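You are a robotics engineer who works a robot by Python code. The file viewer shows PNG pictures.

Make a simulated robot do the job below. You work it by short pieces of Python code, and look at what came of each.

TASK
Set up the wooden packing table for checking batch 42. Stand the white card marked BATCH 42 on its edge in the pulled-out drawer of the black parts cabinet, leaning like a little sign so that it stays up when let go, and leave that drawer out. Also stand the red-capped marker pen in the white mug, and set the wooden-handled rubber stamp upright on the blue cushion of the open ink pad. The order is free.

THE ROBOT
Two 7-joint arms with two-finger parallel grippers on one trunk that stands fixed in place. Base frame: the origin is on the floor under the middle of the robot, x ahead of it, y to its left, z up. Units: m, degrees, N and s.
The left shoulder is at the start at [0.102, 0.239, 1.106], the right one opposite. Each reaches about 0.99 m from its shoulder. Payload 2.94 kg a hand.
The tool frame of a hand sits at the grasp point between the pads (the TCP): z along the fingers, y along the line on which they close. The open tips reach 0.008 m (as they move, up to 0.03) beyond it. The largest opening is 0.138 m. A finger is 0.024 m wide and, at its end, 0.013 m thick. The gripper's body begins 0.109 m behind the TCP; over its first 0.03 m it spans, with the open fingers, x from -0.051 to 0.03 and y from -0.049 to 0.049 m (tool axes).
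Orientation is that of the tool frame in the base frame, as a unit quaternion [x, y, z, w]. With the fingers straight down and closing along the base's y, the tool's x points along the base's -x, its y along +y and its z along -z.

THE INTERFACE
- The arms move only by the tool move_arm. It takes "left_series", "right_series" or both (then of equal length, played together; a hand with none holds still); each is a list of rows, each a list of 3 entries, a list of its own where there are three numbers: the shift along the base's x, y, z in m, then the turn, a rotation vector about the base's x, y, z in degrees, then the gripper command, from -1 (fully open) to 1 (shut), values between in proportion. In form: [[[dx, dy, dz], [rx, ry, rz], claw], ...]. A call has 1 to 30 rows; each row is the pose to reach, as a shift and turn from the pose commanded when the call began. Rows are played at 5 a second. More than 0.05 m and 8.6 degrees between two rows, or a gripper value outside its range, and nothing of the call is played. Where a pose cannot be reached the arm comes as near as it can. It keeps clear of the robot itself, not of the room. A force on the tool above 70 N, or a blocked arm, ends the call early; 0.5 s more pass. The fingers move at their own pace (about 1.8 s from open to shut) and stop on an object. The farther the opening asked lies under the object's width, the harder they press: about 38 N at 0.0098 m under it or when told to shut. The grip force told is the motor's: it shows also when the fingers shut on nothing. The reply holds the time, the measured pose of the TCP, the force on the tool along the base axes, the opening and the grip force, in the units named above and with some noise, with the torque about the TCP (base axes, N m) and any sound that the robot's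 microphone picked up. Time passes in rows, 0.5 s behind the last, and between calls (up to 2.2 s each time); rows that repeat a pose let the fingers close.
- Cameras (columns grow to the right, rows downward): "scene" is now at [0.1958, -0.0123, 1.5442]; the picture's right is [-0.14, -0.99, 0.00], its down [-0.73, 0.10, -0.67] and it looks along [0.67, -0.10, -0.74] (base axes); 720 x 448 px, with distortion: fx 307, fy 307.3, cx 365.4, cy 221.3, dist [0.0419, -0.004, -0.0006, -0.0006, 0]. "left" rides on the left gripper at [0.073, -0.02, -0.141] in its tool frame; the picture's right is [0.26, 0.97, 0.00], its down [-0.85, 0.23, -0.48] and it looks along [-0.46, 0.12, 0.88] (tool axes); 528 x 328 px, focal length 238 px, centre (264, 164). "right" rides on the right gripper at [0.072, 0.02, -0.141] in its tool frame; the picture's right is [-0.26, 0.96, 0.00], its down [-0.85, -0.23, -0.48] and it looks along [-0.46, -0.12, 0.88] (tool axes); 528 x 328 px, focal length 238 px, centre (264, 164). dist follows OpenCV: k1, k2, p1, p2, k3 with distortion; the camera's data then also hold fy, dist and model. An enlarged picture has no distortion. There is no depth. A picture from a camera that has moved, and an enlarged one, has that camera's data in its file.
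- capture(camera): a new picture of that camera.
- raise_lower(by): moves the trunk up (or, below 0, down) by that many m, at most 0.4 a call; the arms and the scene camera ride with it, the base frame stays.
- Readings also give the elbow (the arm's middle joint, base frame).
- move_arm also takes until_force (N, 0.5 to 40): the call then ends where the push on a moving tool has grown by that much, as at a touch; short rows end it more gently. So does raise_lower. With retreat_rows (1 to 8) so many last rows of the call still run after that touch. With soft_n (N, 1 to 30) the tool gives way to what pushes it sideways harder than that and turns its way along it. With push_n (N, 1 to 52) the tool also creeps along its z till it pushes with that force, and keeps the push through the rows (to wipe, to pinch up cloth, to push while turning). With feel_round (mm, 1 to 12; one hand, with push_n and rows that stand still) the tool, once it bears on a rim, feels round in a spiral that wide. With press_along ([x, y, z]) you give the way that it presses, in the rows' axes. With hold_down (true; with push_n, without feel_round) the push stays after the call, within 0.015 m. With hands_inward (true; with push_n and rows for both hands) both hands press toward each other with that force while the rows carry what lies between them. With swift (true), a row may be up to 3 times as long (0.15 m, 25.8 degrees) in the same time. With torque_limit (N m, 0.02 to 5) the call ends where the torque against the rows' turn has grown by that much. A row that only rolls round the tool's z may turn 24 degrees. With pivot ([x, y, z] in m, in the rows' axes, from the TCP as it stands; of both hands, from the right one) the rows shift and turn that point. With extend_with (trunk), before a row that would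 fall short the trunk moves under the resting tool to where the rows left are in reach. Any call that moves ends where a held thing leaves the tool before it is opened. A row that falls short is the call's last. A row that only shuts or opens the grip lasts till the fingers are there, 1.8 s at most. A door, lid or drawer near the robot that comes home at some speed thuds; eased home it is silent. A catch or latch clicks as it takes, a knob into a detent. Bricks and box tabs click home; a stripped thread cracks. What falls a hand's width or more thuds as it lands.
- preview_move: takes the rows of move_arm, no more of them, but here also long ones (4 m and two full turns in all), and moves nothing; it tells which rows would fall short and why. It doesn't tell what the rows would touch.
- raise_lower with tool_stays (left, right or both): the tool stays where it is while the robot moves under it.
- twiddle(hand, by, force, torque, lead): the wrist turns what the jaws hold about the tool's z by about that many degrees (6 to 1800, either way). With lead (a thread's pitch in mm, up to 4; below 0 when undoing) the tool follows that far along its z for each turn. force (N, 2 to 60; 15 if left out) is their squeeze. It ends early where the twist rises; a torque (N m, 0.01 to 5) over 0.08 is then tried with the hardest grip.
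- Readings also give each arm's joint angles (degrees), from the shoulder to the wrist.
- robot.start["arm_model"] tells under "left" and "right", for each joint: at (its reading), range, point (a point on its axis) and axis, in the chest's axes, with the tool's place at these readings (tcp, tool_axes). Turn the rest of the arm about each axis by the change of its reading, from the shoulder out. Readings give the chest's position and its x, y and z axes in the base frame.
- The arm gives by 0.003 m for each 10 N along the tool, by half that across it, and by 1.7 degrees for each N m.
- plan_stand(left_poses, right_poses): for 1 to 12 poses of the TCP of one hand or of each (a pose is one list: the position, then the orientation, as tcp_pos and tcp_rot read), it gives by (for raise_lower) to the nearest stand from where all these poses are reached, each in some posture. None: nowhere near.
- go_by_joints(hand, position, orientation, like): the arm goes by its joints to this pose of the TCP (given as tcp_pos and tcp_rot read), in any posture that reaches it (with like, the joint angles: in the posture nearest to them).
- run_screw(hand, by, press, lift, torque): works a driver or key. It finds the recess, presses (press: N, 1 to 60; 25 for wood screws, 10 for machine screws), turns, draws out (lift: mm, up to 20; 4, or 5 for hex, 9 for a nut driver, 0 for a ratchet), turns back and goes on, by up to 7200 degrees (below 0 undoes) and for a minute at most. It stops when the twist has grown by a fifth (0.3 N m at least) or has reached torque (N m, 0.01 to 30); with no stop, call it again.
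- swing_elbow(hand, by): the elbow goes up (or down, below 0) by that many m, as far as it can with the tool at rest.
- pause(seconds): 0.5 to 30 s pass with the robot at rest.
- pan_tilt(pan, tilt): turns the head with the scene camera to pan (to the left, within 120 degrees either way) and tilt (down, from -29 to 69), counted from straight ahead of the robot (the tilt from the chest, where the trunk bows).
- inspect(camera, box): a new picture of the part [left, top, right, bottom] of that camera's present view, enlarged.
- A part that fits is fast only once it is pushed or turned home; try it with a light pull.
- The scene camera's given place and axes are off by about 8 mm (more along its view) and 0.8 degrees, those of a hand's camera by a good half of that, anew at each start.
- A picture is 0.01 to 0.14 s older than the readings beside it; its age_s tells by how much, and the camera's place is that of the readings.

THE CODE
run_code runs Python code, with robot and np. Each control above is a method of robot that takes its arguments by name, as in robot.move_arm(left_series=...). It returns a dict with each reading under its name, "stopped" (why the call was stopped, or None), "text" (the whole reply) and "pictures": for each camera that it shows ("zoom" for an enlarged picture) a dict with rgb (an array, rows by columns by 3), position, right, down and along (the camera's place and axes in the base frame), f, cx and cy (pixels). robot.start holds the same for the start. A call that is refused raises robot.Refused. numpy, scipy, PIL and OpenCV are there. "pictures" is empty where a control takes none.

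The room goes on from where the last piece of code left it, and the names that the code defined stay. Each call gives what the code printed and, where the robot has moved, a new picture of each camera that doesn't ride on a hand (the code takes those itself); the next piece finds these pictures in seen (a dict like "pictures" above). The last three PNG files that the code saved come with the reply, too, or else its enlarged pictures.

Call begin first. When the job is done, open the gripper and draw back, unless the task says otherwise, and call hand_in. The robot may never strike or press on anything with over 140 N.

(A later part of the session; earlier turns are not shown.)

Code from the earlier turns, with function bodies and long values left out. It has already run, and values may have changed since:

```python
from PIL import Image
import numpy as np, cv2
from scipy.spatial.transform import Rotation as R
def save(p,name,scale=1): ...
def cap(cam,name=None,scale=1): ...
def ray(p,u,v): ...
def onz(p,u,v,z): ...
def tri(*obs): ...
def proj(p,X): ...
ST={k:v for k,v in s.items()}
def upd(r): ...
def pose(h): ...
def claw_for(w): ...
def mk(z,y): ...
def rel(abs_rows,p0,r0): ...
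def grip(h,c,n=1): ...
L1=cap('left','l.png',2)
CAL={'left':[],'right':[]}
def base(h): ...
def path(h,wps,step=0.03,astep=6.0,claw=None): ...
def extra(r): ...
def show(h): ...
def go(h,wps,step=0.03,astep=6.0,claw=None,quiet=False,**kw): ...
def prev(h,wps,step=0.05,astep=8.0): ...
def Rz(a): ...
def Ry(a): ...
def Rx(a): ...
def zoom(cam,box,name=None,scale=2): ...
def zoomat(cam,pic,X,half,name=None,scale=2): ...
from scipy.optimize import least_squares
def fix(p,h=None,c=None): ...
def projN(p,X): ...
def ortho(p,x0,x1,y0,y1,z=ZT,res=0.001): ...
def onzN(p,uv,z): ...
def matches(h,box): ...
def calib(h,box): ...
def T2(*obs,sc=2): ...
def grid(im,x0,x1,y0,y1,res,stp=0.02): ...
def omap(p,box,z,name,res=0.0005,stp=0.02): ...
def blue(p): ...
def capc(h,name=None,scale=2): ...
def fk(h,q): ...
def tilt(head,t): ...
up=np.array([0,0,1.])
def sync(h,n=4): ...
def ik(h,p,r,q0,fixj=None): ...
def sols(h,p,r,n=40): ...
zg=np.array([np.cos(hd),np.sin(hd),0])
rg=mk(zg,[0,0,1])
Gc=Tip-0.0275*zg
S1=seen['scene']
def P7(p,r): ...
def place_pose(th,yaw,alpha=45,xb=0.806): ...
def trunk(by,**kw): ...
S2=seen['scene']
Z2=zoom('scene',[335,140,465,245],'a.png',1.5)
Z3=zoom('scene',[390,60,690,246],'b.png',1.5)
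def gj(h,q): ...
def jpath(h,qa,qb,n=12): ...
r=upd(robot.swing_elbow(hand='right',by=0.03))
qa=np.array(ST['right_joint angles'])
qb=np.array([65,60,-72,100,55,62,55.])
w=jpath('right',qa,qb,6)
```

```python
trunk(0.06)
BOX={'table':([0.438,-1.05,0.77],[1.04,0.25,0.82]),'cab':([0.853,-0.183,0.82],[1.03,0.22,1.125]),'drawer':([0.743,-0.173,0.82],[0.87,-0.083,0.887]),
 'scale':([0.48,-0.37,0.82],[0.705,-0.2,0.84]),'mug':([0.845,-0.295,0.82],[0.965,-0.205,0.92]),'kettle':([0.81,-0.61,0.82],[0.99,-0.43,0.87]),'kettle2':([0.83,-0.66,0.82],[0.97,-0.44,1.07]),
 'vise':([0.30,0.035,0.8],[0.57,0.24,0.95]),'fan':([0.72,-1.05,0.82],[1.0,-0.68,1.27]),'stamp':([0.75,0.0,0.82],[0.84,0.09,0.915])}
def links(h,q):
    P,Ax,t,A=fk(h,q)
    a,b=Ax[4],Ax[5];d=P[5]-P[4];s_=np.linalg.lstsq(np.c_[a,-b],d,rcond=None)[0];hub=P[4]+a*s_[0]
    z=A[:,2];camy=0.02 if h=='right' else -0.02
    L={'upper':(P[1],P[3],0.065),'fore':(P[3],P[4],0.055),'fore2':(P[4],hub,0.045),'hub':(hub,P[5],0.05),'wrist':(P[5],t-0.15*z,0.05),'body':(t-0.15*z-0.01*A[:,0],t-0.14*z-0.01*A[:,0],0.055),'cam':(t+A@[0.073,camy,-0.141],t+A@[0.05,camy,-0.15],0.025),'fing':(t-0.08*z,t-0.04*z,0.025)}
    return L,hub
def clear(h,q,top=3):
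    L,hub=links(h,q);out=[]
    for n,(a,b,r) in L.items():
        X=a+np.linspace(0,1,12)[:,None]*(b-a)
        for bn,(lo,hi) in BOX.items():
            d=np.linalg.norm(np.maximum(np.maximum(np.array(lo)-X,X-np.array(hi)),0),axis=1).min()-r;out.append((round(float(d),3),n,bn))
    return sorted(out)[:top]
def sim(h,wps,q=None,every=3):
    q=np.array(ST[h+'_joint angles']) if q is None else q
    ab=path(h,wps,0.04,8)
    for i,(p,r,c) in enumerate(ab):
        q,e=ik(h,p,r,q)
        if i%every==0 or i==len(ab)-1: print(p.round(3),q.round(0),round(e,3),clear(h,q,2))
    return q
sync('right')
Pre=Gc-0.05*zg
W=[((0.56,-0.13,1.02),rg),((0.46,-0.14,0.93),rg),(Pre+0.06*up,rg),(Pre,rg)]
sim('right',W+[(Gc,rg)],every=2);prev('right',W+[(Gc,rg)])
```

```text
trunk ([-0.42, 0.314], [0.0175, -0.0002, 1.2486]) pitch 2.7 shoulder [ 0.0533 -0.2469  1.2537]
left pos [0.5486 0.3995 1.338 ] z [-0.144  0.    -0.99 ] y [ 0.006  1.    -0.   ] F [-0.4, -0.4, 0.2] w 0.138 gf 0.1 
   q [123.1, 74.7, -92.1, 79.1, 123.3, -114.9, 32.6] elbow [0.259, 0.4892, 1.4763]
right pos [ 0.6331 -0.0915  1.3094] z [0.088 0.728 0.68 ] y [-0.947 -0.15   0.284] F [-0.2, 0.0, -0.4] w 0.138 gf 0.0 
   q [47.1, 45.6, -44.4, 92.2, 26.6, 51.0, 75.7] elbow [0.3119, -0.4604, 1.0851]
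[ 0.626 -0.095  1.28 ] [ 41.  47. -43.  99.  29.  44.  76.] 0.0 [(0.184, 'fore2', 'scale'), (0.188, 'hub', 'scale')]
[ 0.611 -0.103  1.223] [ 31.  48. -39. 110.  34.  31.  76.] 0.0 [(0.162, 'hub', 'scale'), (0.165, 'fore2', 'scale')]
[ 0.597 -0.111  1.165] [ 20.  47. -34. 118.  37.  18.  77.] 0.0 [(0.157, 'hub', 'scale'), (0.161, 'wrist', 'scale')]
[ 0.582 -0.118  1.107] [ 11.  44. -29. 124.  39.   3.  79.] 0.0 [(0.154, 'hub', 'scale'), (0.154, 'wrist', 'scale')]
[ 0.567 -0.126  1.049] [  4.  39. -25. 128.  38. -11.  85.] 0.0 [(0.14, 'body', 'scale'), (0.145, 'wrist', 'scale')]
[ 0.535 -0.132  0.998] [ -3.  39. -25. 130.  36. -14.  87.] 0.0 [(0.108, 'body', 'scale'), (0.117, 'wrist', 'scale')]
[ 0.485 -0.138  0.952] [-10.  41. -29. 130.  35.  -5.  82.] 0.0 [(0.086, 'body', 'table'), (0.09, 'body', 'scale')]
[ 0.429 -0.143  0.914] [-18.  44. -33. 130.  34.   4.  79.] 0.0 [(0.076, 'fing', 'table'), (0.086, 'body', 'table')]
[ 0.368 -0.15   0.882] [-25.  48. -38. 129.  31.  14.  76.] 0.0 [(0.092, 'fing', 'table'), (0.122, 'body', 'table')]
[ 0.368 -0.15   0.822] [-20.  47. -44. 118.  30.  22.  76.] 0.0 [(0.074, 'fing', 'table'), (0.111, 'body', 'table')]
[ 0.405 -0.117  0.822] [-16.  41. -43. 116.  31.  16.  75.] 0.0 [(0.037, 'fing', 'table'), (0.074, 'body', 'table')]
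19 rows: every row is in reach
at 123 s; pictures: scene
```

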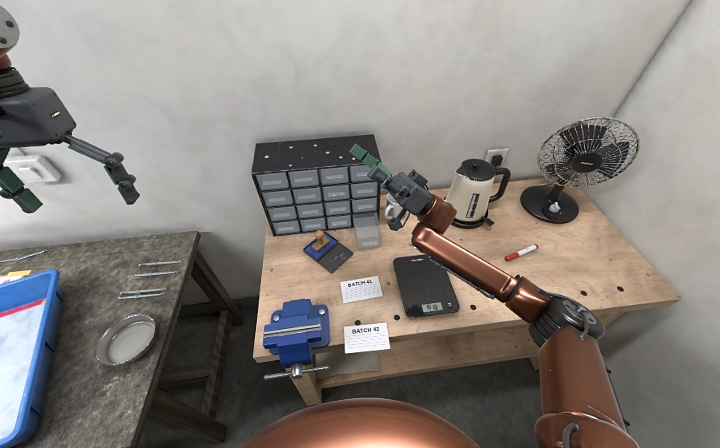

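```python
go('right',W[:2],claw=claw_for(0.035))
go('right',W[2:3],step=0.02)
R5=capc('right','a.png')
go('right',W[3:],step=0.015)
R6=capc('right','r.png')
zoom('scene',[310,300,420,390],'z.png',1.3)
```

```text
right pos [ 0.4623 -0.141   0.9343] z [0.739 0.674 0.   ] y [-0.005  0.005  1.   ] F [0.7, -0.3, 0.4] w 0.0351 gf 0.1 
   q [-14.0, 42.2, -29.7, 130.8, 39.1, -1.9, 76.2] elbow [-0.0411, -0.4856, 0.9655]
right pos [ 0.3676 -0.1489  0.8855] z [ 0.74   0.673 -0.002] y [-0.003  0.006  1.   ] F [-0.1, -0.2, 0.5] w 0.0351 gf 0.0 
   q [-24.6, 48.5, -37.5, 130.4, 36.2, 13.3, 70.8] elbow [-0.0978, -0.5106, 1.0114]
right pos [ 0.3688 -0.1511  0.8235] z [0.74  0.673 0.002] y [-0.007  0.005  1.   ] F [-0.9, 0.5, -0.8] w 0.0351 gf 0.1 
   q [-19.4, 48.1, -44.6, 119.0, 34.6, 22.6, 72.0] elbow [-0.0725, -0.5107, 0.9965]
at 130 s; pictures: scene, a.png, r.png, z.png
```

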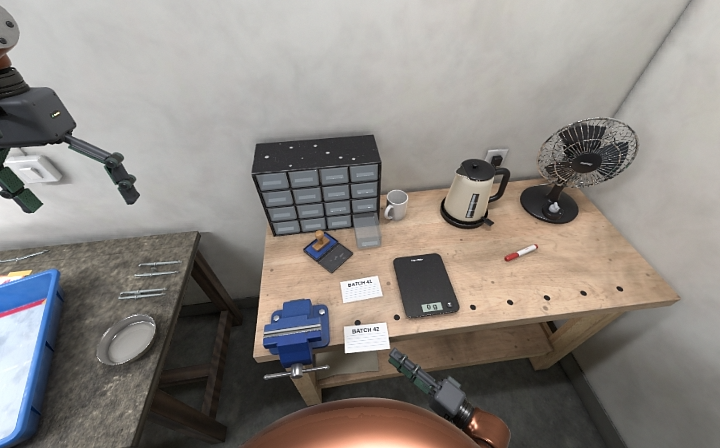

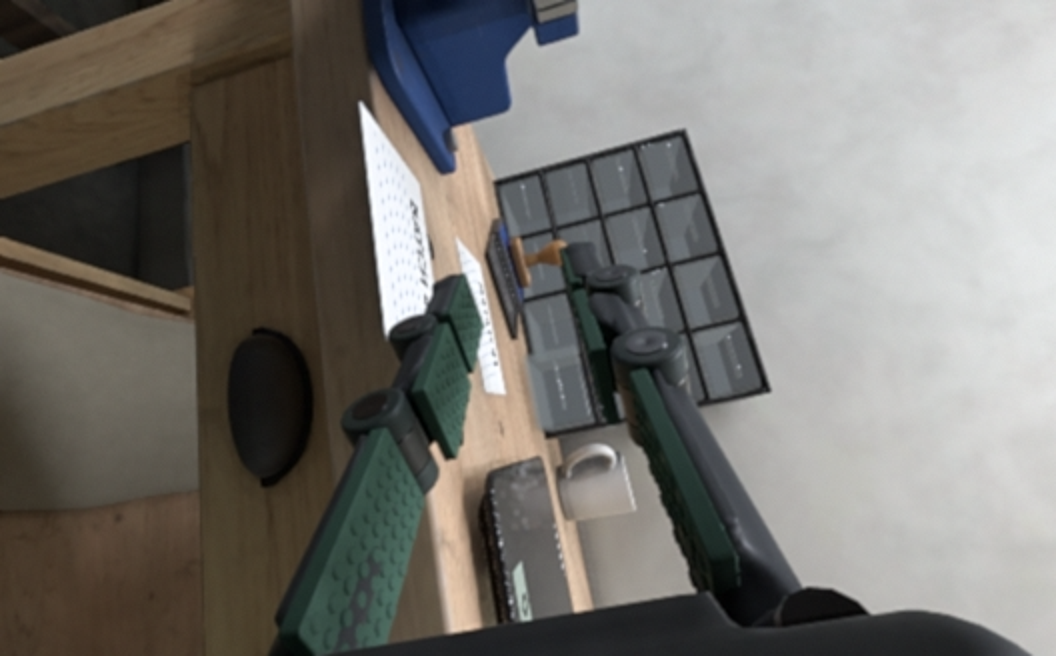

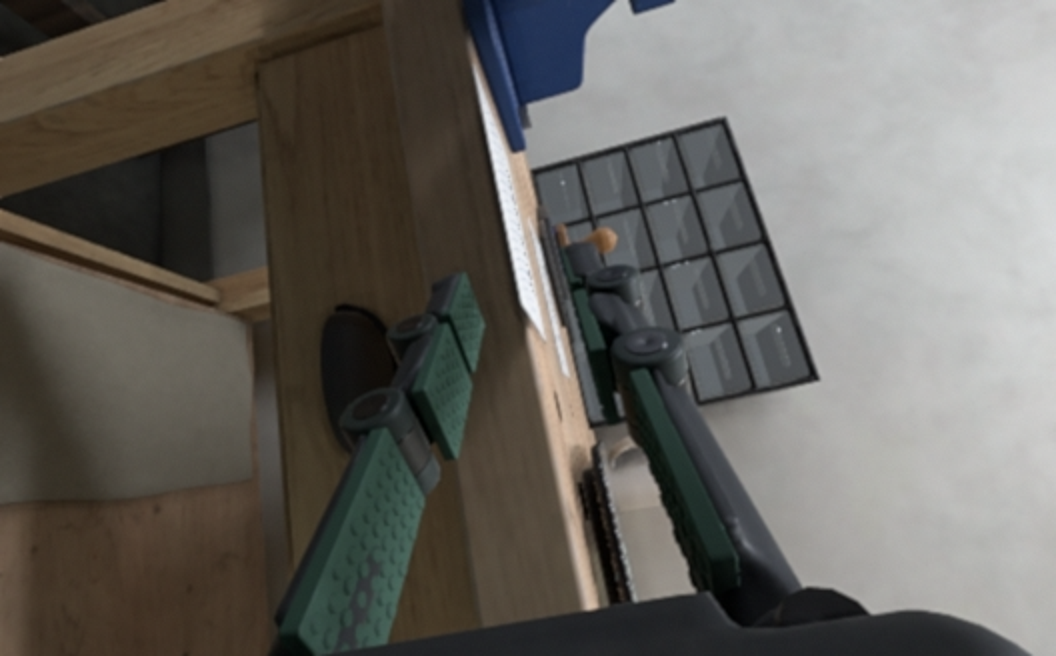

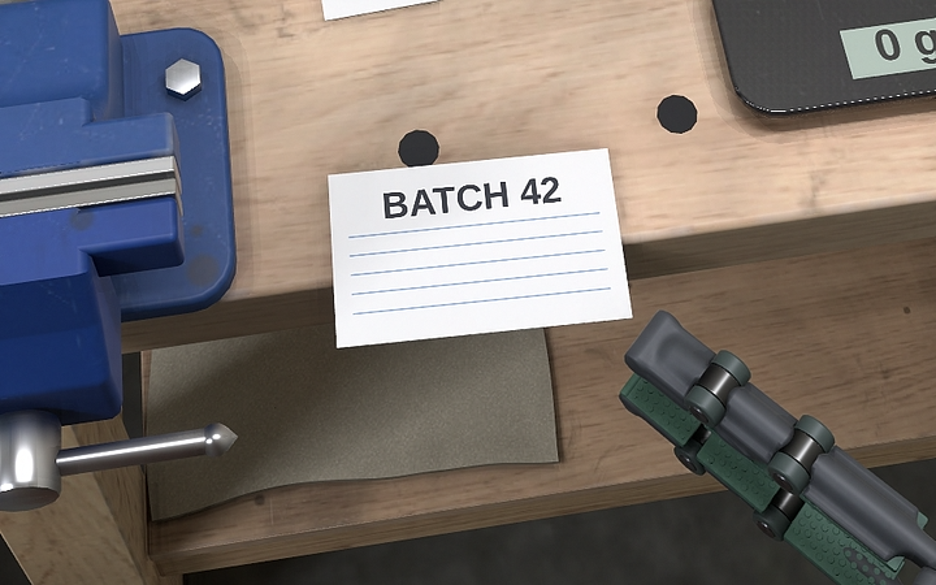

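```python
sync('right')
go('right',[(Gc-0.012*zg,rg)],step=0.005,until_force=2.5)
grip('right',claw_for(0.020))
go('right',[(Gc,rg)],step=0.002,until_force=2.5)
R7=capc('right','r.png')
Zg=zoom('scene',[325,310,415,380],'z.png',1.3)
```

```text
right pos [ 0.3937 -0.1243  0.8218] z [ 0.734  0.68  -0.007] y [0.007 0.003 1.   ] F [-0.5, 0.0, -0.1] w 0.0351 gf 0.0 
   q [-15.9, 43.7, -44.5, 117.8, 35.4, 17.6, 71.4] elbow [-0.05, -0.4898, 0.9732]
right pos [ 0.395  -0.1249  0.8223] z [ 0.732  0.681 -0.004] y [ 0.007 -0.002  1.   ] F [-0.2, 0.5, -0.2] w 0.0205 gf 0.4 
   q [-15.8, 43.8, -44.7, 117.7, 35.5, 17.9, 71.6] elbow [-0.0533, -0.4906, 0.9722]
right pos [ 0.4047 -0.1172  0.8218] z [ 0.734  0.68  -0.002] y [ 0.005 -0.002  1.   ] F [0.9, 0.8, -0.5] w 0.0205 gf 0.0 
   q [-14.7, 42.2, -44.4, 117.2, 35.7, 16.4, 71.3] elbow [-0.05, -0.479, 0.9677]
at 135 s; pictures: scene, r.png, z.png
```

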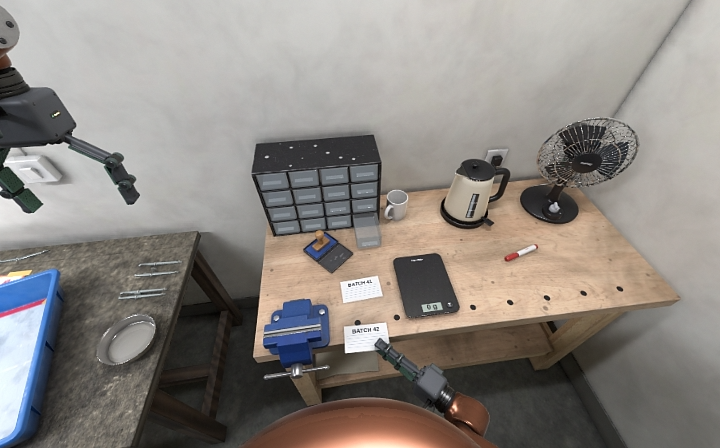

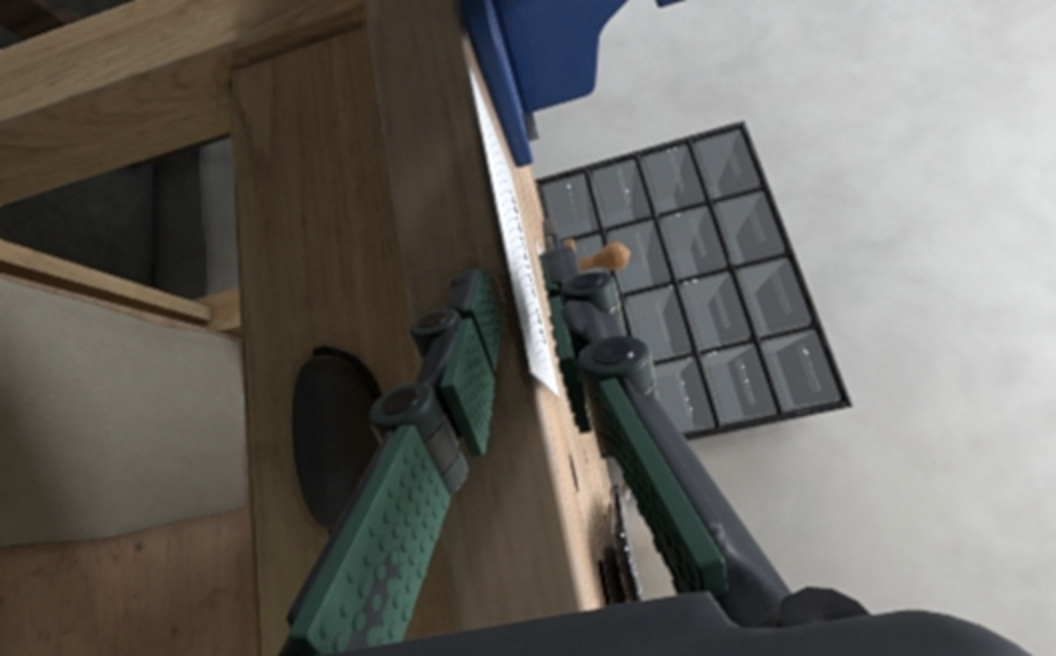

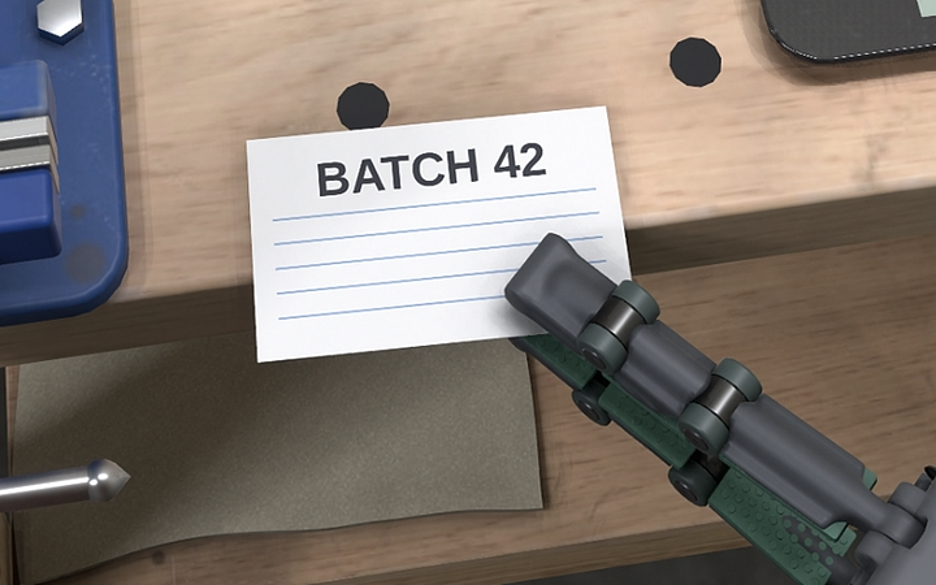

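```python
grip('right',claw_for(0.008))
grip('right',1.0,4)
R8=capc('right','a.png');G0=pose('right')
Zg2=zoom('scene',[325,310,415,380],'b.png',1.3)
go('right',[(Gc+0.03*up,rg)],step=0.005)
R9=capc('right','r.png')
```

```text
right pos [ 0.4052 -0.1172  0.8215] z [ 0.731  0.682 -0.004] y [ 0.006 -0.001  1.   ] F [-0.1, -0.1, 0.3] w 0.0084 gf 0.0 
   q [-14.6, 42.2, -44.4, 117.1, 35.8, 16.4, 71.3] elbow [-0.0492, -0.4802, 0.9669]
right pos [ 0.4055 -0.1156  0.8206] z [ 0.734  0.68  -0.002] y [ 0.005 -0.002  1.   ] F [0.8, -0.3, -0.2] w 0.0023 gf 34.2 
   q [-14.6, 42.2, -44.5, 117.1, 35.8, 16.4, 71.3] elbow [-0.0492, -0.4802, 0.9669]
right pos [ 0.4059 -0.1174  0.8502] z [ 0.734  0.68  -0.005] y [0.006 0.    1.   ] F [0.1, -0.5, 0.4] w 0.0023 gf 34.1 
   q [-16.8, 42.1, -41.0, 122.6, 35.8, 11.4, 71.3] elbow [-0.0625, -0.4821, 0.9722]
at 139 s; pictures: scene, a.png, b.png, r.png
```

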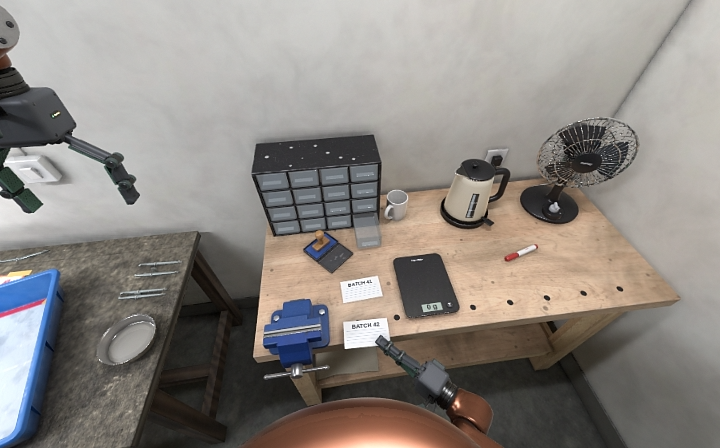

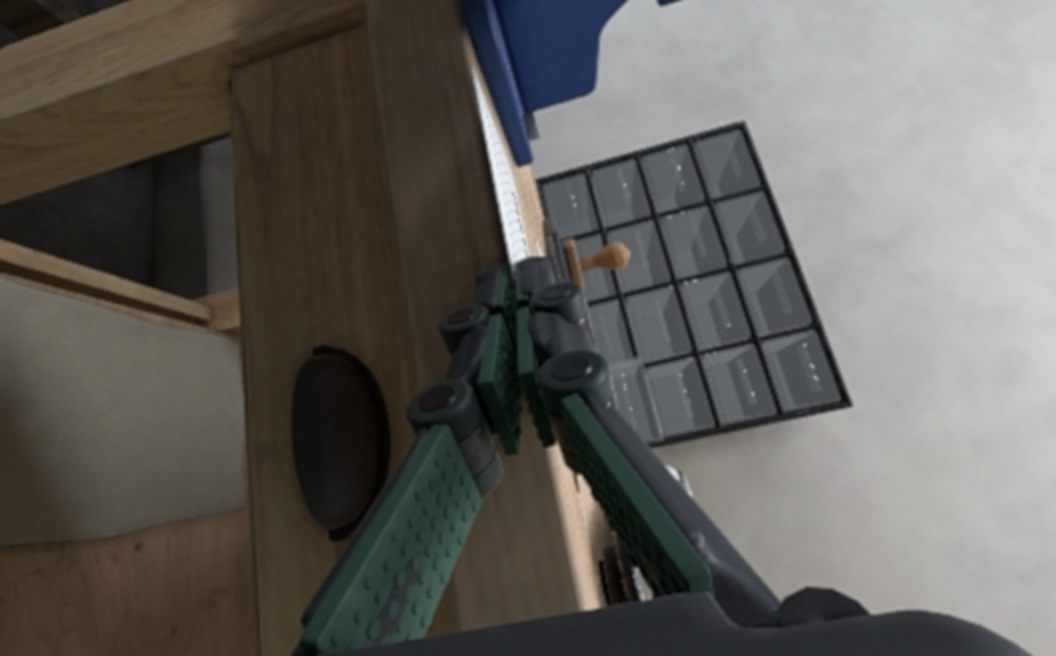

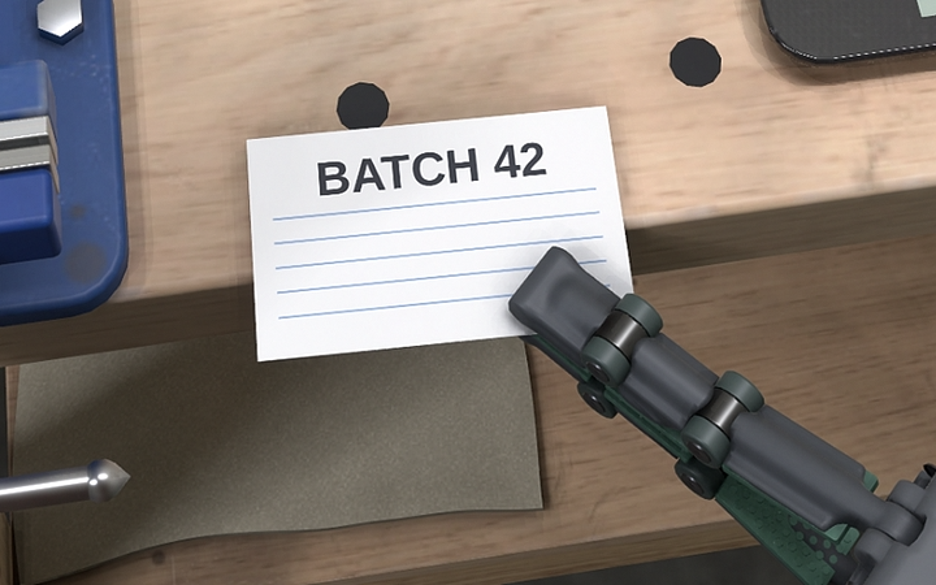

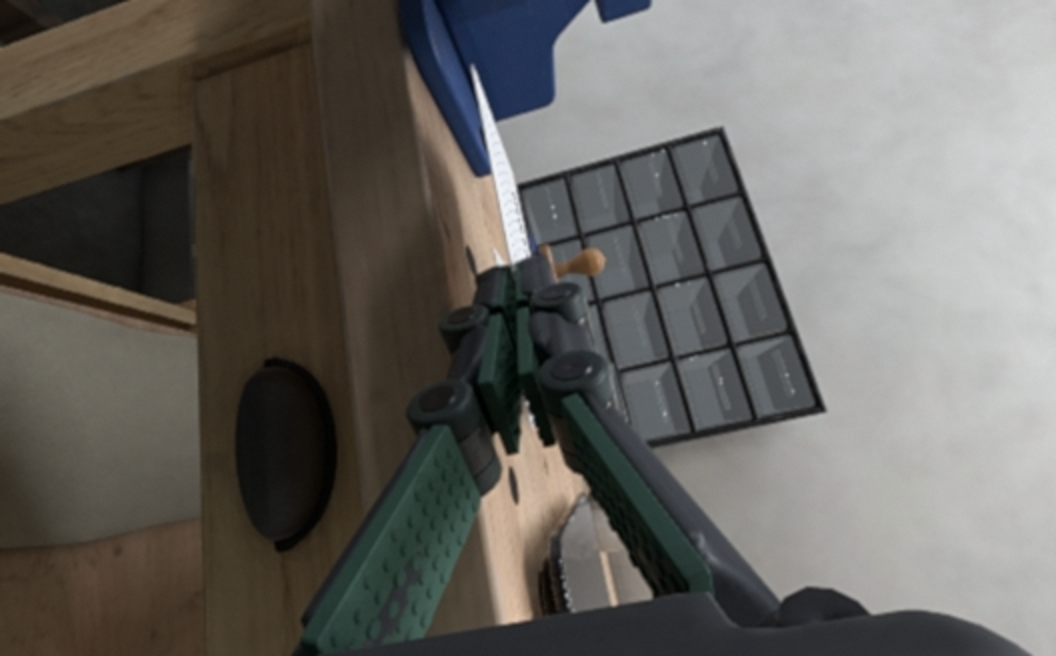

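```python
g0p=np.array([0.4052,-0.1168,0.8213]);g0r=G0[1]
g0r=mk(g0r.as_matrix()[:,2]*[1,1,0],[0,0,1])
cardR=Rz(-2.6);cardC=np.array([0.4472,-0.0692,0.8213])
CinT=(g0r.inv().apply(cardC-g0p),g0r.inv()*cardR)
def card_corners(p,r):
    c=p+r.apply(CinT[0]);Rc=r*CinT[1]
    return np.array([c+Rc.apply([sx*0.0381,sy*0.0635,0]) for sx,sy in((1,1),(-1,1),(-1,-1),(1,-1))])
def hand_for(bottom,th,yaw=0,roll=0):
    th=np.radians(th)
    u=Rz(yaw).apply([np.sin(th),0,np.cos(th)]);n=Rz(yaw).apply([-np.cos(th),0,np.sin(th)]);w=Rz(yaw).apply([0,1,0])
    Rc=R.from_rotvec(n*np.radians(roll))*R.from_matrix(np.c_[w,-u,n]);c=np.array(bottom)-Rc.apply([0,0.0635,0])
    r=Rc*CinT[1].inv();return c-r.apply(CinT[0]),r
print(CinT[0],hand_for([0.806,-0.1275,0.83],8,-3)[0])
M1=((0.47,-0.15,0.95),rg);M2=hand_for([0.60,-0.11,0.98],0,-20)
print(M2[0],np.degrees((M2[1]*rg.inv()).magnitude()))
q=sim('right',[M1,M2],every=2);prev('right',[M1,M2])
for p,r,c in path('right',[M1,M2],0.05,15): print(card_corners(p,r)[:,2].min().round(3),card_corners(p,r)[:,1].max().round(3),end=' | ')
```

```text
[0.0064 0.     0.0632] [ 0.8196 -0.1681  0.9419]
[ 0.5864 -0.1474  1.093 ] 110.67776300869662
[ 0.421 -0.125  0.876] [-17.  42. -38. 125.  36.   8.  73.] 0.0 [(0.048, 'fing', 'table'), (0.071, 'body', 'table')]
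[ 0.454 -0.142  0.925] [-14.  43. -31. 130.  38.   1.  77.] 0.0 [(0.078, 'body', 'table'), (0.081, 'fing', 'table')]
[ 0.478 -0.15   0.96 ] [ -8.  51. -31. 131.  39.  -1.  78.] 0.0 [(0.098, 'body', 'table'), (0.099, 'body', 'scale')]
[ 0.495 -0.149  0.981] [  4.  64. -39. 130.  39.   3.  77.] 0.0 [(0.113, 'body', 'scale'), (0.121, 'fing', 'scale')]
[ 0.512 -0.149  1.001] [ 21.  76. -53. 128.  36.   8.  78.] 0.0 [(0.139, 'body', 'scale'), (0.143, 'wrist', 'scale')]
[ 0.528 -0.149  1.021] [ 44.  83. -74. 124.  26.  12.  84.] 0.0 [(0.169, 'fing', 'scale'), (0.175, 'body', 'scale')]
[ 0.545 -0.148  1.042] [ 68.  84. -94. 119.  10.  17.  94.] 0.0 [(0.194, 'fing', 'scale'), (0.195, 'cam', 'scale')]
[ 0.561 -0.148  1.062] [  87.   83. -109.  113.   -5.   22.  102.] 0.0 [(0.22, 'fing', 'scale'), (0.223, 'cam', 'scale')]
[ 0.578 -0.148  1.083] [ 101.   79. -117.  107.  -18.   27.  108.] 0.0 [(0.239, 'fing', 'vise'), (0.245, 'fing', 'scale')]
[ 0.586 -0.147  1.093] [ 107.   77. -121.  105.  -23.   29.  109.] 0.0 [(0.245, 'fing', 'vise'), (0.251, 'fing', 'cab')]
17 rows: every row is in reach
0.884 -0.015 | 0.917 -0.026 | 0.95 -0.037 | 0.949 -0.032 | 0.946 -0.027 | 0.945 -0.026 | 0.945 -0.029 | 0.948 -0.036 | 0.954 -0.046 | 0.965 -0.059 | 0.98 -0.074 |
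at 139 s; pictures: scene
```

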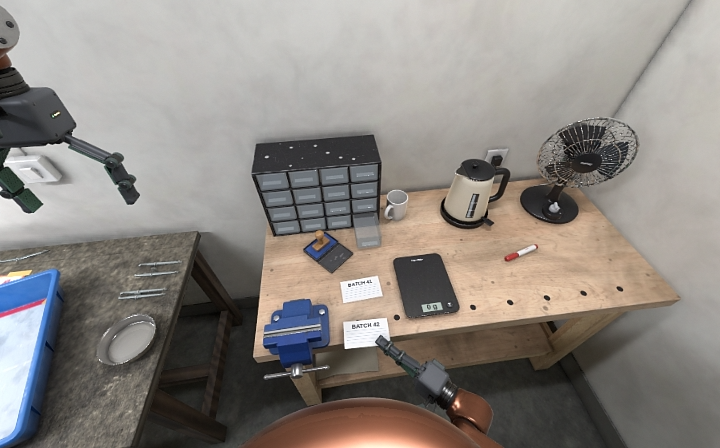

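```python
go('right',[M1,M2],step=0.02,astep=4)
R10=capc('right','r.png')
print(clear('right',np.array(ST['right_joint angles'])))
```

```text
right pos [ 0.5853 -0.1459  1.0925] z [ 0.243  0.656 -0.714] y [-0.937  0.349  0.001] F [-0.1, 0.1, 0.5] w 0.0023 gf 34.1 
   q [110.5, 76.7, -125.6, 106.3, -18.6, 27.9, 105.6] elbow [0.2713, -0.5225, 1.4112]
[(0.246, 'fing', 'vise'), (0.253, 'fing', 'cab'), (0.258, 'body', 'cab')]
at 147 s; pictures: scene, r.png
```

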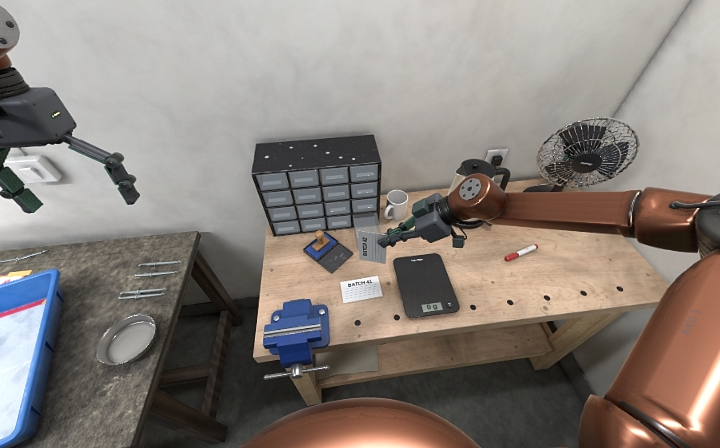

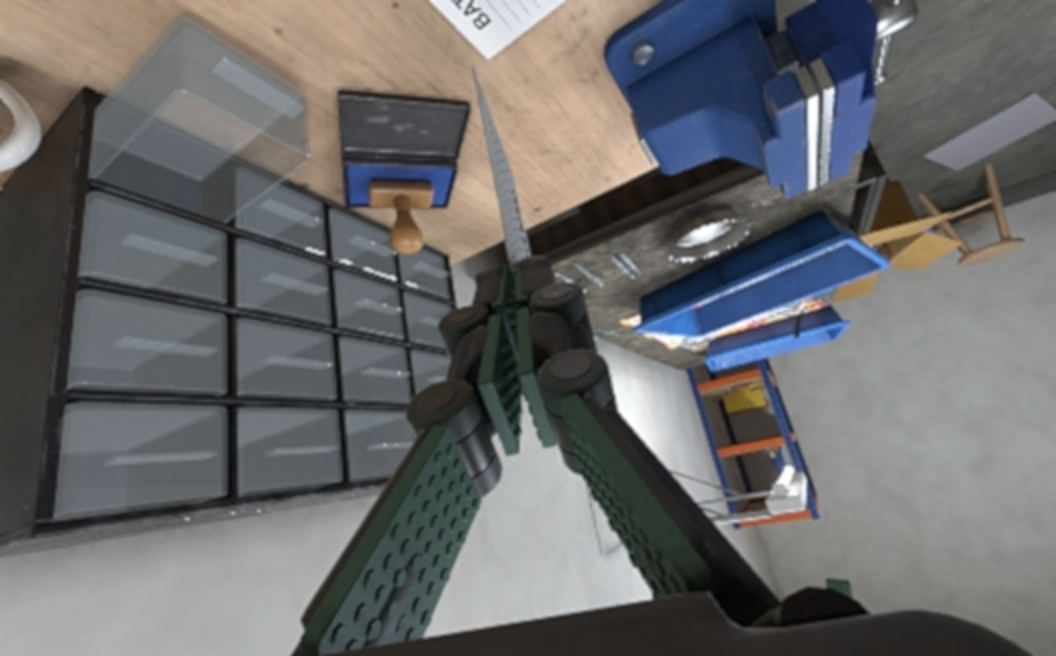

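```python
go('right',[hand_for([0.68,-0.1275,0.94],0,-15)],step=0.02)
trunk(-0.17,tool_stays='right');print(clear('right',np.array(ST['right_joint angles'])))
trunk(-0.17,tool_stays='right');print(clear('right',np.array(ST['right_joint angles'])))
sync('right')
```

```text
right pos [ 0.6676 -0.166   1.0538] z [ 0.185  0.674 -0.715] y [-0.964  0.266  0.001] F [-0.8, -0.1, 0.9] w 0.0023 gf 34.0 
   q [98.8, 66.7, -118.7, 84.7, -11.1, 39.9, 92.7] elbow [0.3258, -0.4889, 1.3647]
trunk ([-0.25, 0.484], [0.0587, 0.0004, 1.0825]) pitch 9.4 shoulder [ 0.1009 -0.2381  1.1091]
left pos [0.549  0.3993 1.1681] z [-0.15   0.002 -0.989] y [0.006 1.    0.002] F [0.0, -0.3, -0.5] w 0.138 gf 0.0 
   q [134.1, 82.4, -94.6, 88.8, 126.1, -115.3, 37.3] elbow [0.2668, 0.5112, 1.3066]
right pos [ 0.6687 -0.1654  1.0528] z [ 0.184  0.673 -0.716] y [-0.964  0.265  0.002] F [-0.6, 0.3, -0.7] w 0.0023 gf 34.0 
   q [125.6, 77.1, -122.1, 89.7, -17.8, 51.1, 108.9] elbow [0.311, -0.5044, 1.2727]
[(0.167, 'fing', 'cab'), (0.168, 'body', 'cab'), (0.181, 'wrist', 'cab')]
trunk ([-0.08, 0.654], [0.1305, 0.0004, 0.9101]) pitch 21.3 shoulder [ 0.1713 -0.236   0.9373]
left pos [0.5488 0.3989 0.9976] z [-0.148  0.002 -0.989] y [0.004 1.    0.002] F [0.2, -0.5, -0.4] w 0.138 gf 0.1 
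   q [169.1, 92.4, -114.5, 101.6, 131.4, -115.4, 42.6] elbow [0.282, 0.5403, 1.1288]
right pos [ 0.6688 -0.1651  1.0531] z [ 0.186  0.673 -0.716] y [-0.964  0.266 -0.001] F [-0.6, 0.5, 0.1] w 0.0023 gf 34.1 
   q [156.8, 84.7, -118.8, 87.0, -25.5, 69.3, 128.3] elbow [0.3328, -0.51, 1.134]
[(0.168, 'fing', 'cab'), (0.169, 'body', 'cab'), (0.18, 'hub', 'kettle2')]
at 156 s; pictures: scene
```

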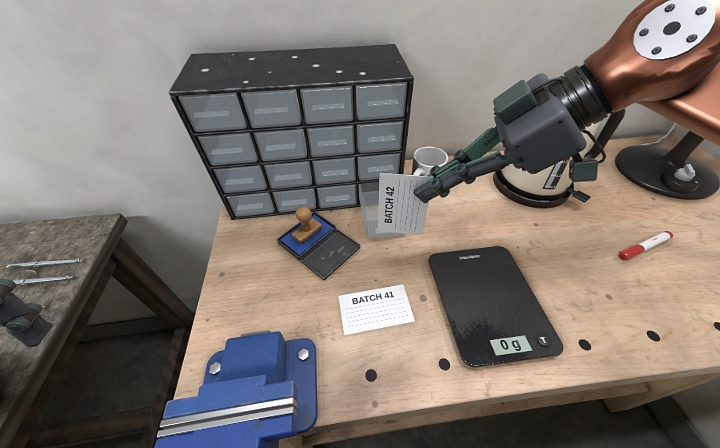

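```python
H1=hand_for([0.80,-0.1275,0.905],3,-4);H2=hand_for([0.805,-0.1275,0.83],3,-4);H3=hand_for([0.805,-0.1275,0.83],10,-3)
q=sim('right',[H1,H2,H3],every=1);print(clear('right',q,8),links('right',q)[1],fk('right',q)[0][5]);prev('right',[H1,H2,H3])
Z4=zoom('scene',[325,160,485,260],'a.png',1.5)
Z5=zoom('scene',[320,265,560,415],'b.png',1.5)
for c in card_corners(*pose('right')): print(c,proj(Z4,c)*1.5)
```

```text
[ 0.702 -0.166  1.044] [ 152.   80. -118.   79.  -22.   72.  121.] 0.0 [(0.13, 'body', 'cab'), (0.132, 'fing', 'cab')]
[ 0.736 -0.166  1.035] [ 147.   75. -118.   70.  -18.   76.  115.] 0.0 [(0.095, 'body', 'cab'), (0.097, 'fing', 'cab')]
[ 0.77  -0.167  1.027] [ 142.   68. -117.   59.  -14.   82.  109.] 0.0 [(0.062, 'body', 'cab'), (0.062, 'fing', 'cab')]
[ 0.803 -0.168  1.018] [ 137.   61. -118.   45.  -10.   90.  103.] 0.0 [(0.027, 'fing', 'cab'), (0.036, 'body', 'cab')]
[ 0.806 -0.168  0.98 ] [ 135.   63. -117.   50.  -11.   85.  102.] 0.0 [(0.019, 'hub', 'kettle2'), (0.024, 'fore2', 'kettle2')]
[ 0.808 -0.168  0.943] [ 132.   64. -117.   54.  -11.   81.  100.] 0.0 [(0.0, 'hub', 'kettle2'), (0.005, 'fore2', 'kettle2')]
[ 0.823 -0.168  0.941] [ 128.   55. -119.   37.   -6.   94.  101.] 0.0 [(-0.006, 'hub', 'kettle2'), (-0.001, 'fore2', 'kettle2')]
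[(-0.006, 'hub', 'kettle2'), (-0.001, 'fore2', 'kettle2'), (0.005, 'fing', 'cab'), (0.024, 'body', 'cab'), (0.029, 'fing', 'mug'), (0.043, 'wrist', 'cab'), (0.054, 'wrist', 'kettle2'), (0.061, 'fing', 'drawer')] [ 0.8465 -0.396   1.0749] [ 0.8448 -0.35    1.1215]
6 rows: every row is in reach
[ 0.6895 -0.0906  0.9397] [389.3385 505.427 ]
[ 0.6691 -0.1641  0.9401] [685.3209 533.5745]
[ 0.6693 -0.1634  1.0671] [770.2404 155.1658]
[ 0.6896 -0.0899  1.0667] [410.5798 126.8829]
at 156 s; pictures: scene, a.png, b.png
```

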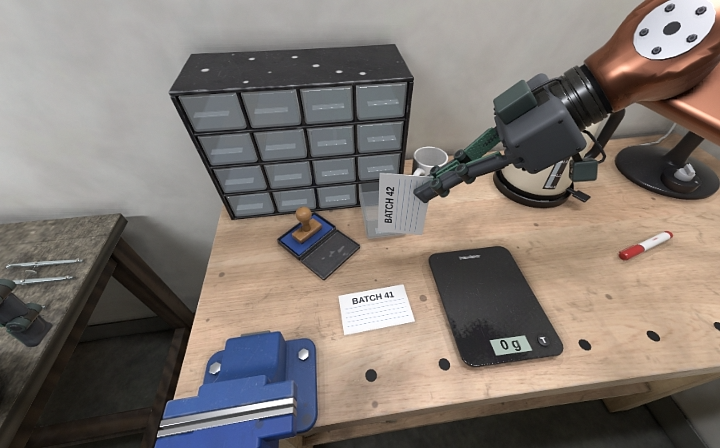

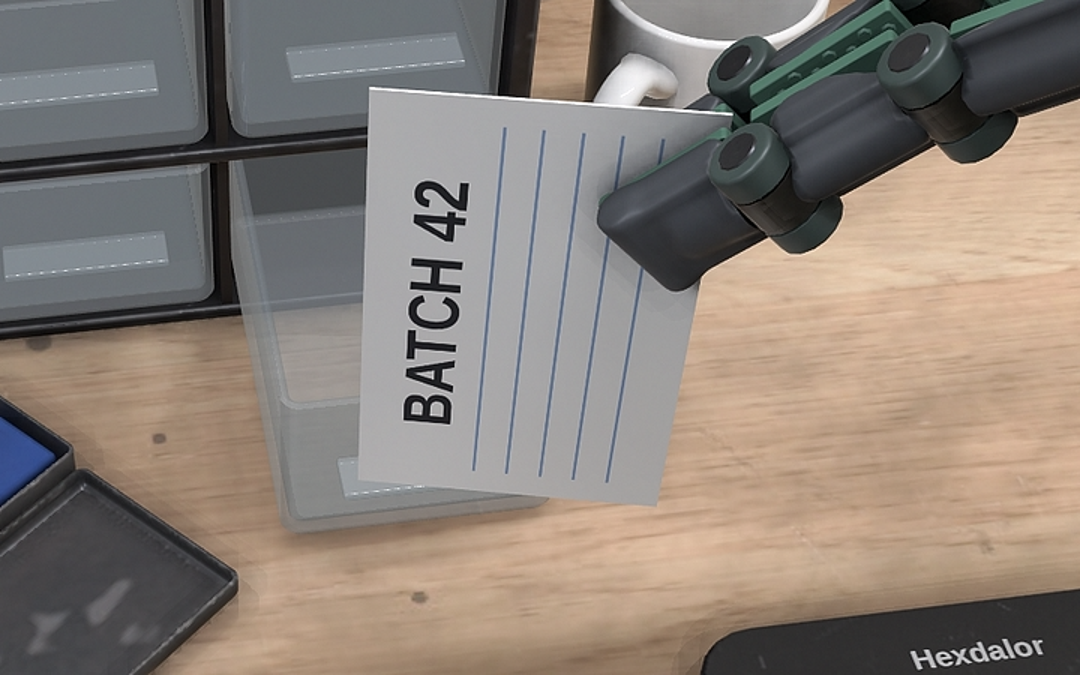

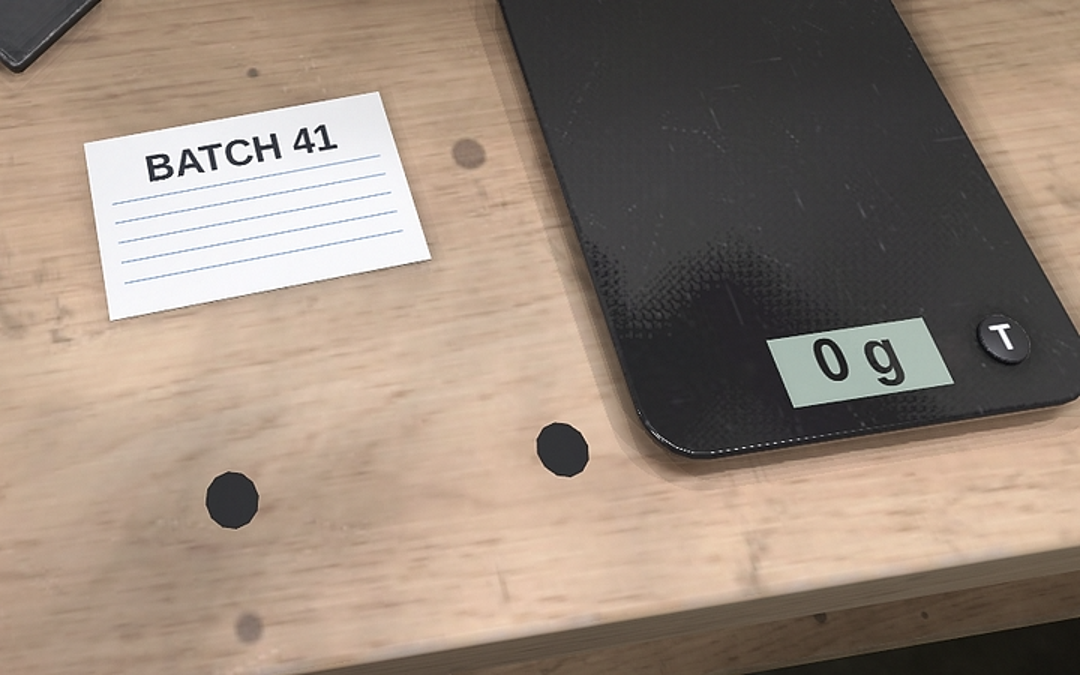

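```python
S3=seen['scene']
SC=np.zeros(6)
def fixs(p,c=None,ref=None):
    c=SC if c is None else c; ref=p.get('ref',p) if ref is None else ref
    A=np.c_[ref['right'],ref['down'],ref['along']];dR=R.from_rotvec(A@c[3:]);q=dict(p)
    q['position']=np.array(p['position'])+A@c[:3]
    for k in('right','down','along'): q[k]=dR.apply(np.array(p[k],float))
    return q
for z_ in (Z4,Z5): z_['ref']=S3
for z_ in (Z2,Z3): z_['ref']=S2
print(Z4['along'],S3['along'],Z4['cx'],Z4['cy'],Z4['f'],S3['position'],S2['position'])
obs=[(Z5,1.5,84,143,(0.640,-0.0105,.821)),(Z5,1.5,379,92,(0.6455,-0.1382,.821)),(Z5,1.5,431,259,(0.5695,-0.1416,.821)),(Z5,1.5,110,320,(0.5634,-0.0142,.821)),(Z5,1.5,232,500,(0.4935,-0.05,.82)),(Z5,1.5,562,449,(0.4933,-0.17,.82)),(Z5,1.5,469,154,(0.611,-0.168,.82)),
(Z4,1.5,159,438,(0.8164,-0.0483,.82)),(Z4,1.5,39,343,(0.8673,-0.0112,.82)),(Z4,1.5,419,597,(0.736,-0.123,.82)),
(Z2,1.5,598,488,(0.7619,-0.1717,0.8861)),(Z2,1.5,324,517,(0.7622,-0.0834,0.8866)),(Z2,1.5,544,402,(0.8691,-0.1822,0.8209)),(Z2,1.5,334,204,(0.8543,-0.0994,0.9374)),(Z2,1.5,209,546,(0.8164,-0.0483,.82)),
(S3,1,584,345,(0.4945,-0.41,.82)),(S3,1,653.5,336,(0.4945,-0.53,.82))]
def res(c,obs=obs):
    out=[]
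    for p,sc,u,v,X in obs:
        o,d=ray(fixs(p,c),u/sc,v/sc);e=np.array(X)-o;out+=list((e-d*(e@d))*1000)
    return np.r_[out,c[:3]/0.008,c[3:]/0.014]
o=least_squares(res,SC,x_scale=0.005);SC=o.x;print(SC[:3]*1000,np.degrees(SC[3:]));print(np.linalg.norm(o.fun[:-6].reshape(-1,3),axis=1).round(1))
for c,uv in zip(card_corners(*pose('right')),[(358,480),(657,506),(733,114),(370,88)]):
    o_,d=ray(fixs(Z4),uv[0]/1.5,uv[1]/1.5);e=c-o_;print(proj(fixs(Z4),c)*1.5,uv,(d*(e@d)-e)*1000)
R1c=fix(CAL['right'][0])
print('spout',tri((fixs(Z3),531/1.5,176/1.5),(fixs(S1),481.5,143.5)))
print('knob',tri((fixs(Z3),663/1.5,120/1.5),(fixs(S1),505,134)))
print('mug',tri((fixs(Z2),738/1.5,108/1.5),(fixs(S1),407,177),(fix(L1),103/2,430/2)))
print('cab top',tri((fixs(Z3),95/1.5,62/1.5),(fixs(S1),390,128)))
```

```text
[ 0.6657 -0.0952 -0.7401] [ 0.6657 -0.0952 -0.7401] 182.6 275.6 1384.9 [ 0.3518 -0.012   1.3554] [ 0.3509 -0.0119  1.3552]
[12.1363  9.2252  4.2253] [ 0.1024 -0.2349  0.1685]
[0.8 0.2 0.1 0.5 1.1 0.8 1.  0.4 0.4 0.6 1.4 1.1 0.2 0.4 0.6 1.4 1.4]
[351.8951 473.8875] (358, 480) [-1.4428 -1.3511 -0.9836]
[650.0126 500.9889] (657, 506) [-1.3976 -1.4964 -0.5826]
[724.9978 110.8003] (733, 114) [-0.9017 -1.4861 -0.2879]
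[362.3512  84.2609] (370, 88) [-0.7666 -1.5195 -0.5693]
spout (array([ 0.8873, -0.4457,  1.0309]), [0.0008, 0.0008])
knob (array([ 0.8596, -0.4862,  1.0733]), [0.0006, 0.0006])
mug (array([ 0.9003, -0.2491,  0.9235]), [0.0029, 0.0015, 0.0036])
cab top (array([ 0.843 , -0.1724,  1.1302]), [0.0005, 0.0005])
at 156 s; pictures: none, as the robot has not moved
```

```python
def onx(p,u,v,x):
    o,d=ray(p,u,v);return o+d*(x-o[0])/d[0]
def circle(P):
    P=np.array(P)[:,:2];A=np.c_[2*P,np.ones(len(P))];s_=np.linalg.lstsq(A,(P**2).sum(1),rcond=None)[0];return s_[:2],np.sqrt(s_[2]+s_[:2]@s_[:2])
print('kettle base',circle([onz(R1c,u/2,v/2,0.83) for u,v in[(604,450),(618,413),(650,387),(700,378),(745,396),(767,430)]]))
for x in(0.88,0.895,0.91): print(x,'knob',onx(fixs(Z3),663/1.5,120/1.5,x))
for z in(1.0,1.01,1.02,1.03): print(z,'spout',onz(fixs(Z3),531/1.5,176/1.5,z),'lid',circle([onz(fixs(Z3),u/1.5,v/1.5,z) for u,v in[(600,198),(650,214),(700,221),(750,216),(782,195),(770,160)]]))
rim=[(629,95),(660,57),(720,42),(790,55),(838,90),(850,120),(825,160),(760,176),(690,167),(645,135)]
for z in(0.91,0.915,0.92,0.925): print(z,'mug',circle([onz(fixs(Z2),u/1.5,v/1.5,z) for u,v in rim]),circle([onz(fix(L1),u/2,v/2,z) for u,v in[(52,424),(62,405),(85,399),(62,449),(95,467),(125,470),(147,457)]]))
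print('cab top',onx(fixs(Z3),95/1.5,62/1.5,0.869))
im=np.array(S3['rgb']).astype(np.uint8).copy();im=cv2.resize(im,None,fx=2,fy=2)
L,hub=links('right',np.array(ST['right_joint angles']));print(hub)
for n,(a,b,r) in L.items():
    for X in(a,b):
        p=fixs(S3);uv=proj(p,X)*2;zz=(X-p['position'])@p['along']
        if zz>0.05 and np.abs(uv).max()<3000: cv2.circle(im,tuple(int(v) for v in uv),int(2*r*307/zz),(0,255,255),1)
Image.fromarray(im).save('a.png')
```

```text
kettle base (array([ 0.8883, -0.5212]), np.float64(0.0908895735165127))
0.88 knob [ 0.88   -0.5038  1.0631]
0.895 knob [ 0.895  -0.5173  1.0551]
0.91 knob [ 0.91   -0.5308  1.0472]
1.0 spout [ 0.9421 -0.4875  1.    ] lid (array([ 0.9467, -0.575 ]), np.float64(0.07050820239905238))
1.01 spout [ 0.9248 -0.4741  1.01  ] lid (array([ 0.9293, -0.559 ]), np.float64(0.0684696015771473))
1.02 spout [ 0.9076 -0.4607  1.02  ] lid (array([ 0.9119, -0.5431]), np.float64(0.06643100075523672))
1.03 spout [ 0.8903 -0.4472  1.03  ] lid (array([ 0.8945, -0.5271]), np.float64(0.06439239993332363))
0.91 mug (array([ 0.9222, -0.2596]), np.float64(0.04078397603456415)) (array([ 0.9201, -0.2614]), np.float64(0.040453892000605306))
0.915 mug (array([ 0.9155, -0.2569]), np.float64(0.040316125736442644)) (array([ 0.9143, -0.2569]), np.float64(0.03982360562974664))
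0.92 mug (array([ 0.9089, -0.2542]), np.float64(0.03984827543833915)) (array([ 0.9084, -0.2523]), np.float64(0.03919331925888629))
0.925 mug (array([ 0.9023, -0.2515]), np.float64(0.03938042514021907)) (array([ 0.9026, -0.2478]), np.float64(0.03856303288801985))
cab top [ 0.869  -0.1797  1.1192]
[ 0.6493 -0.3846  1.2018]
at 156 s; pictures: a.png
```

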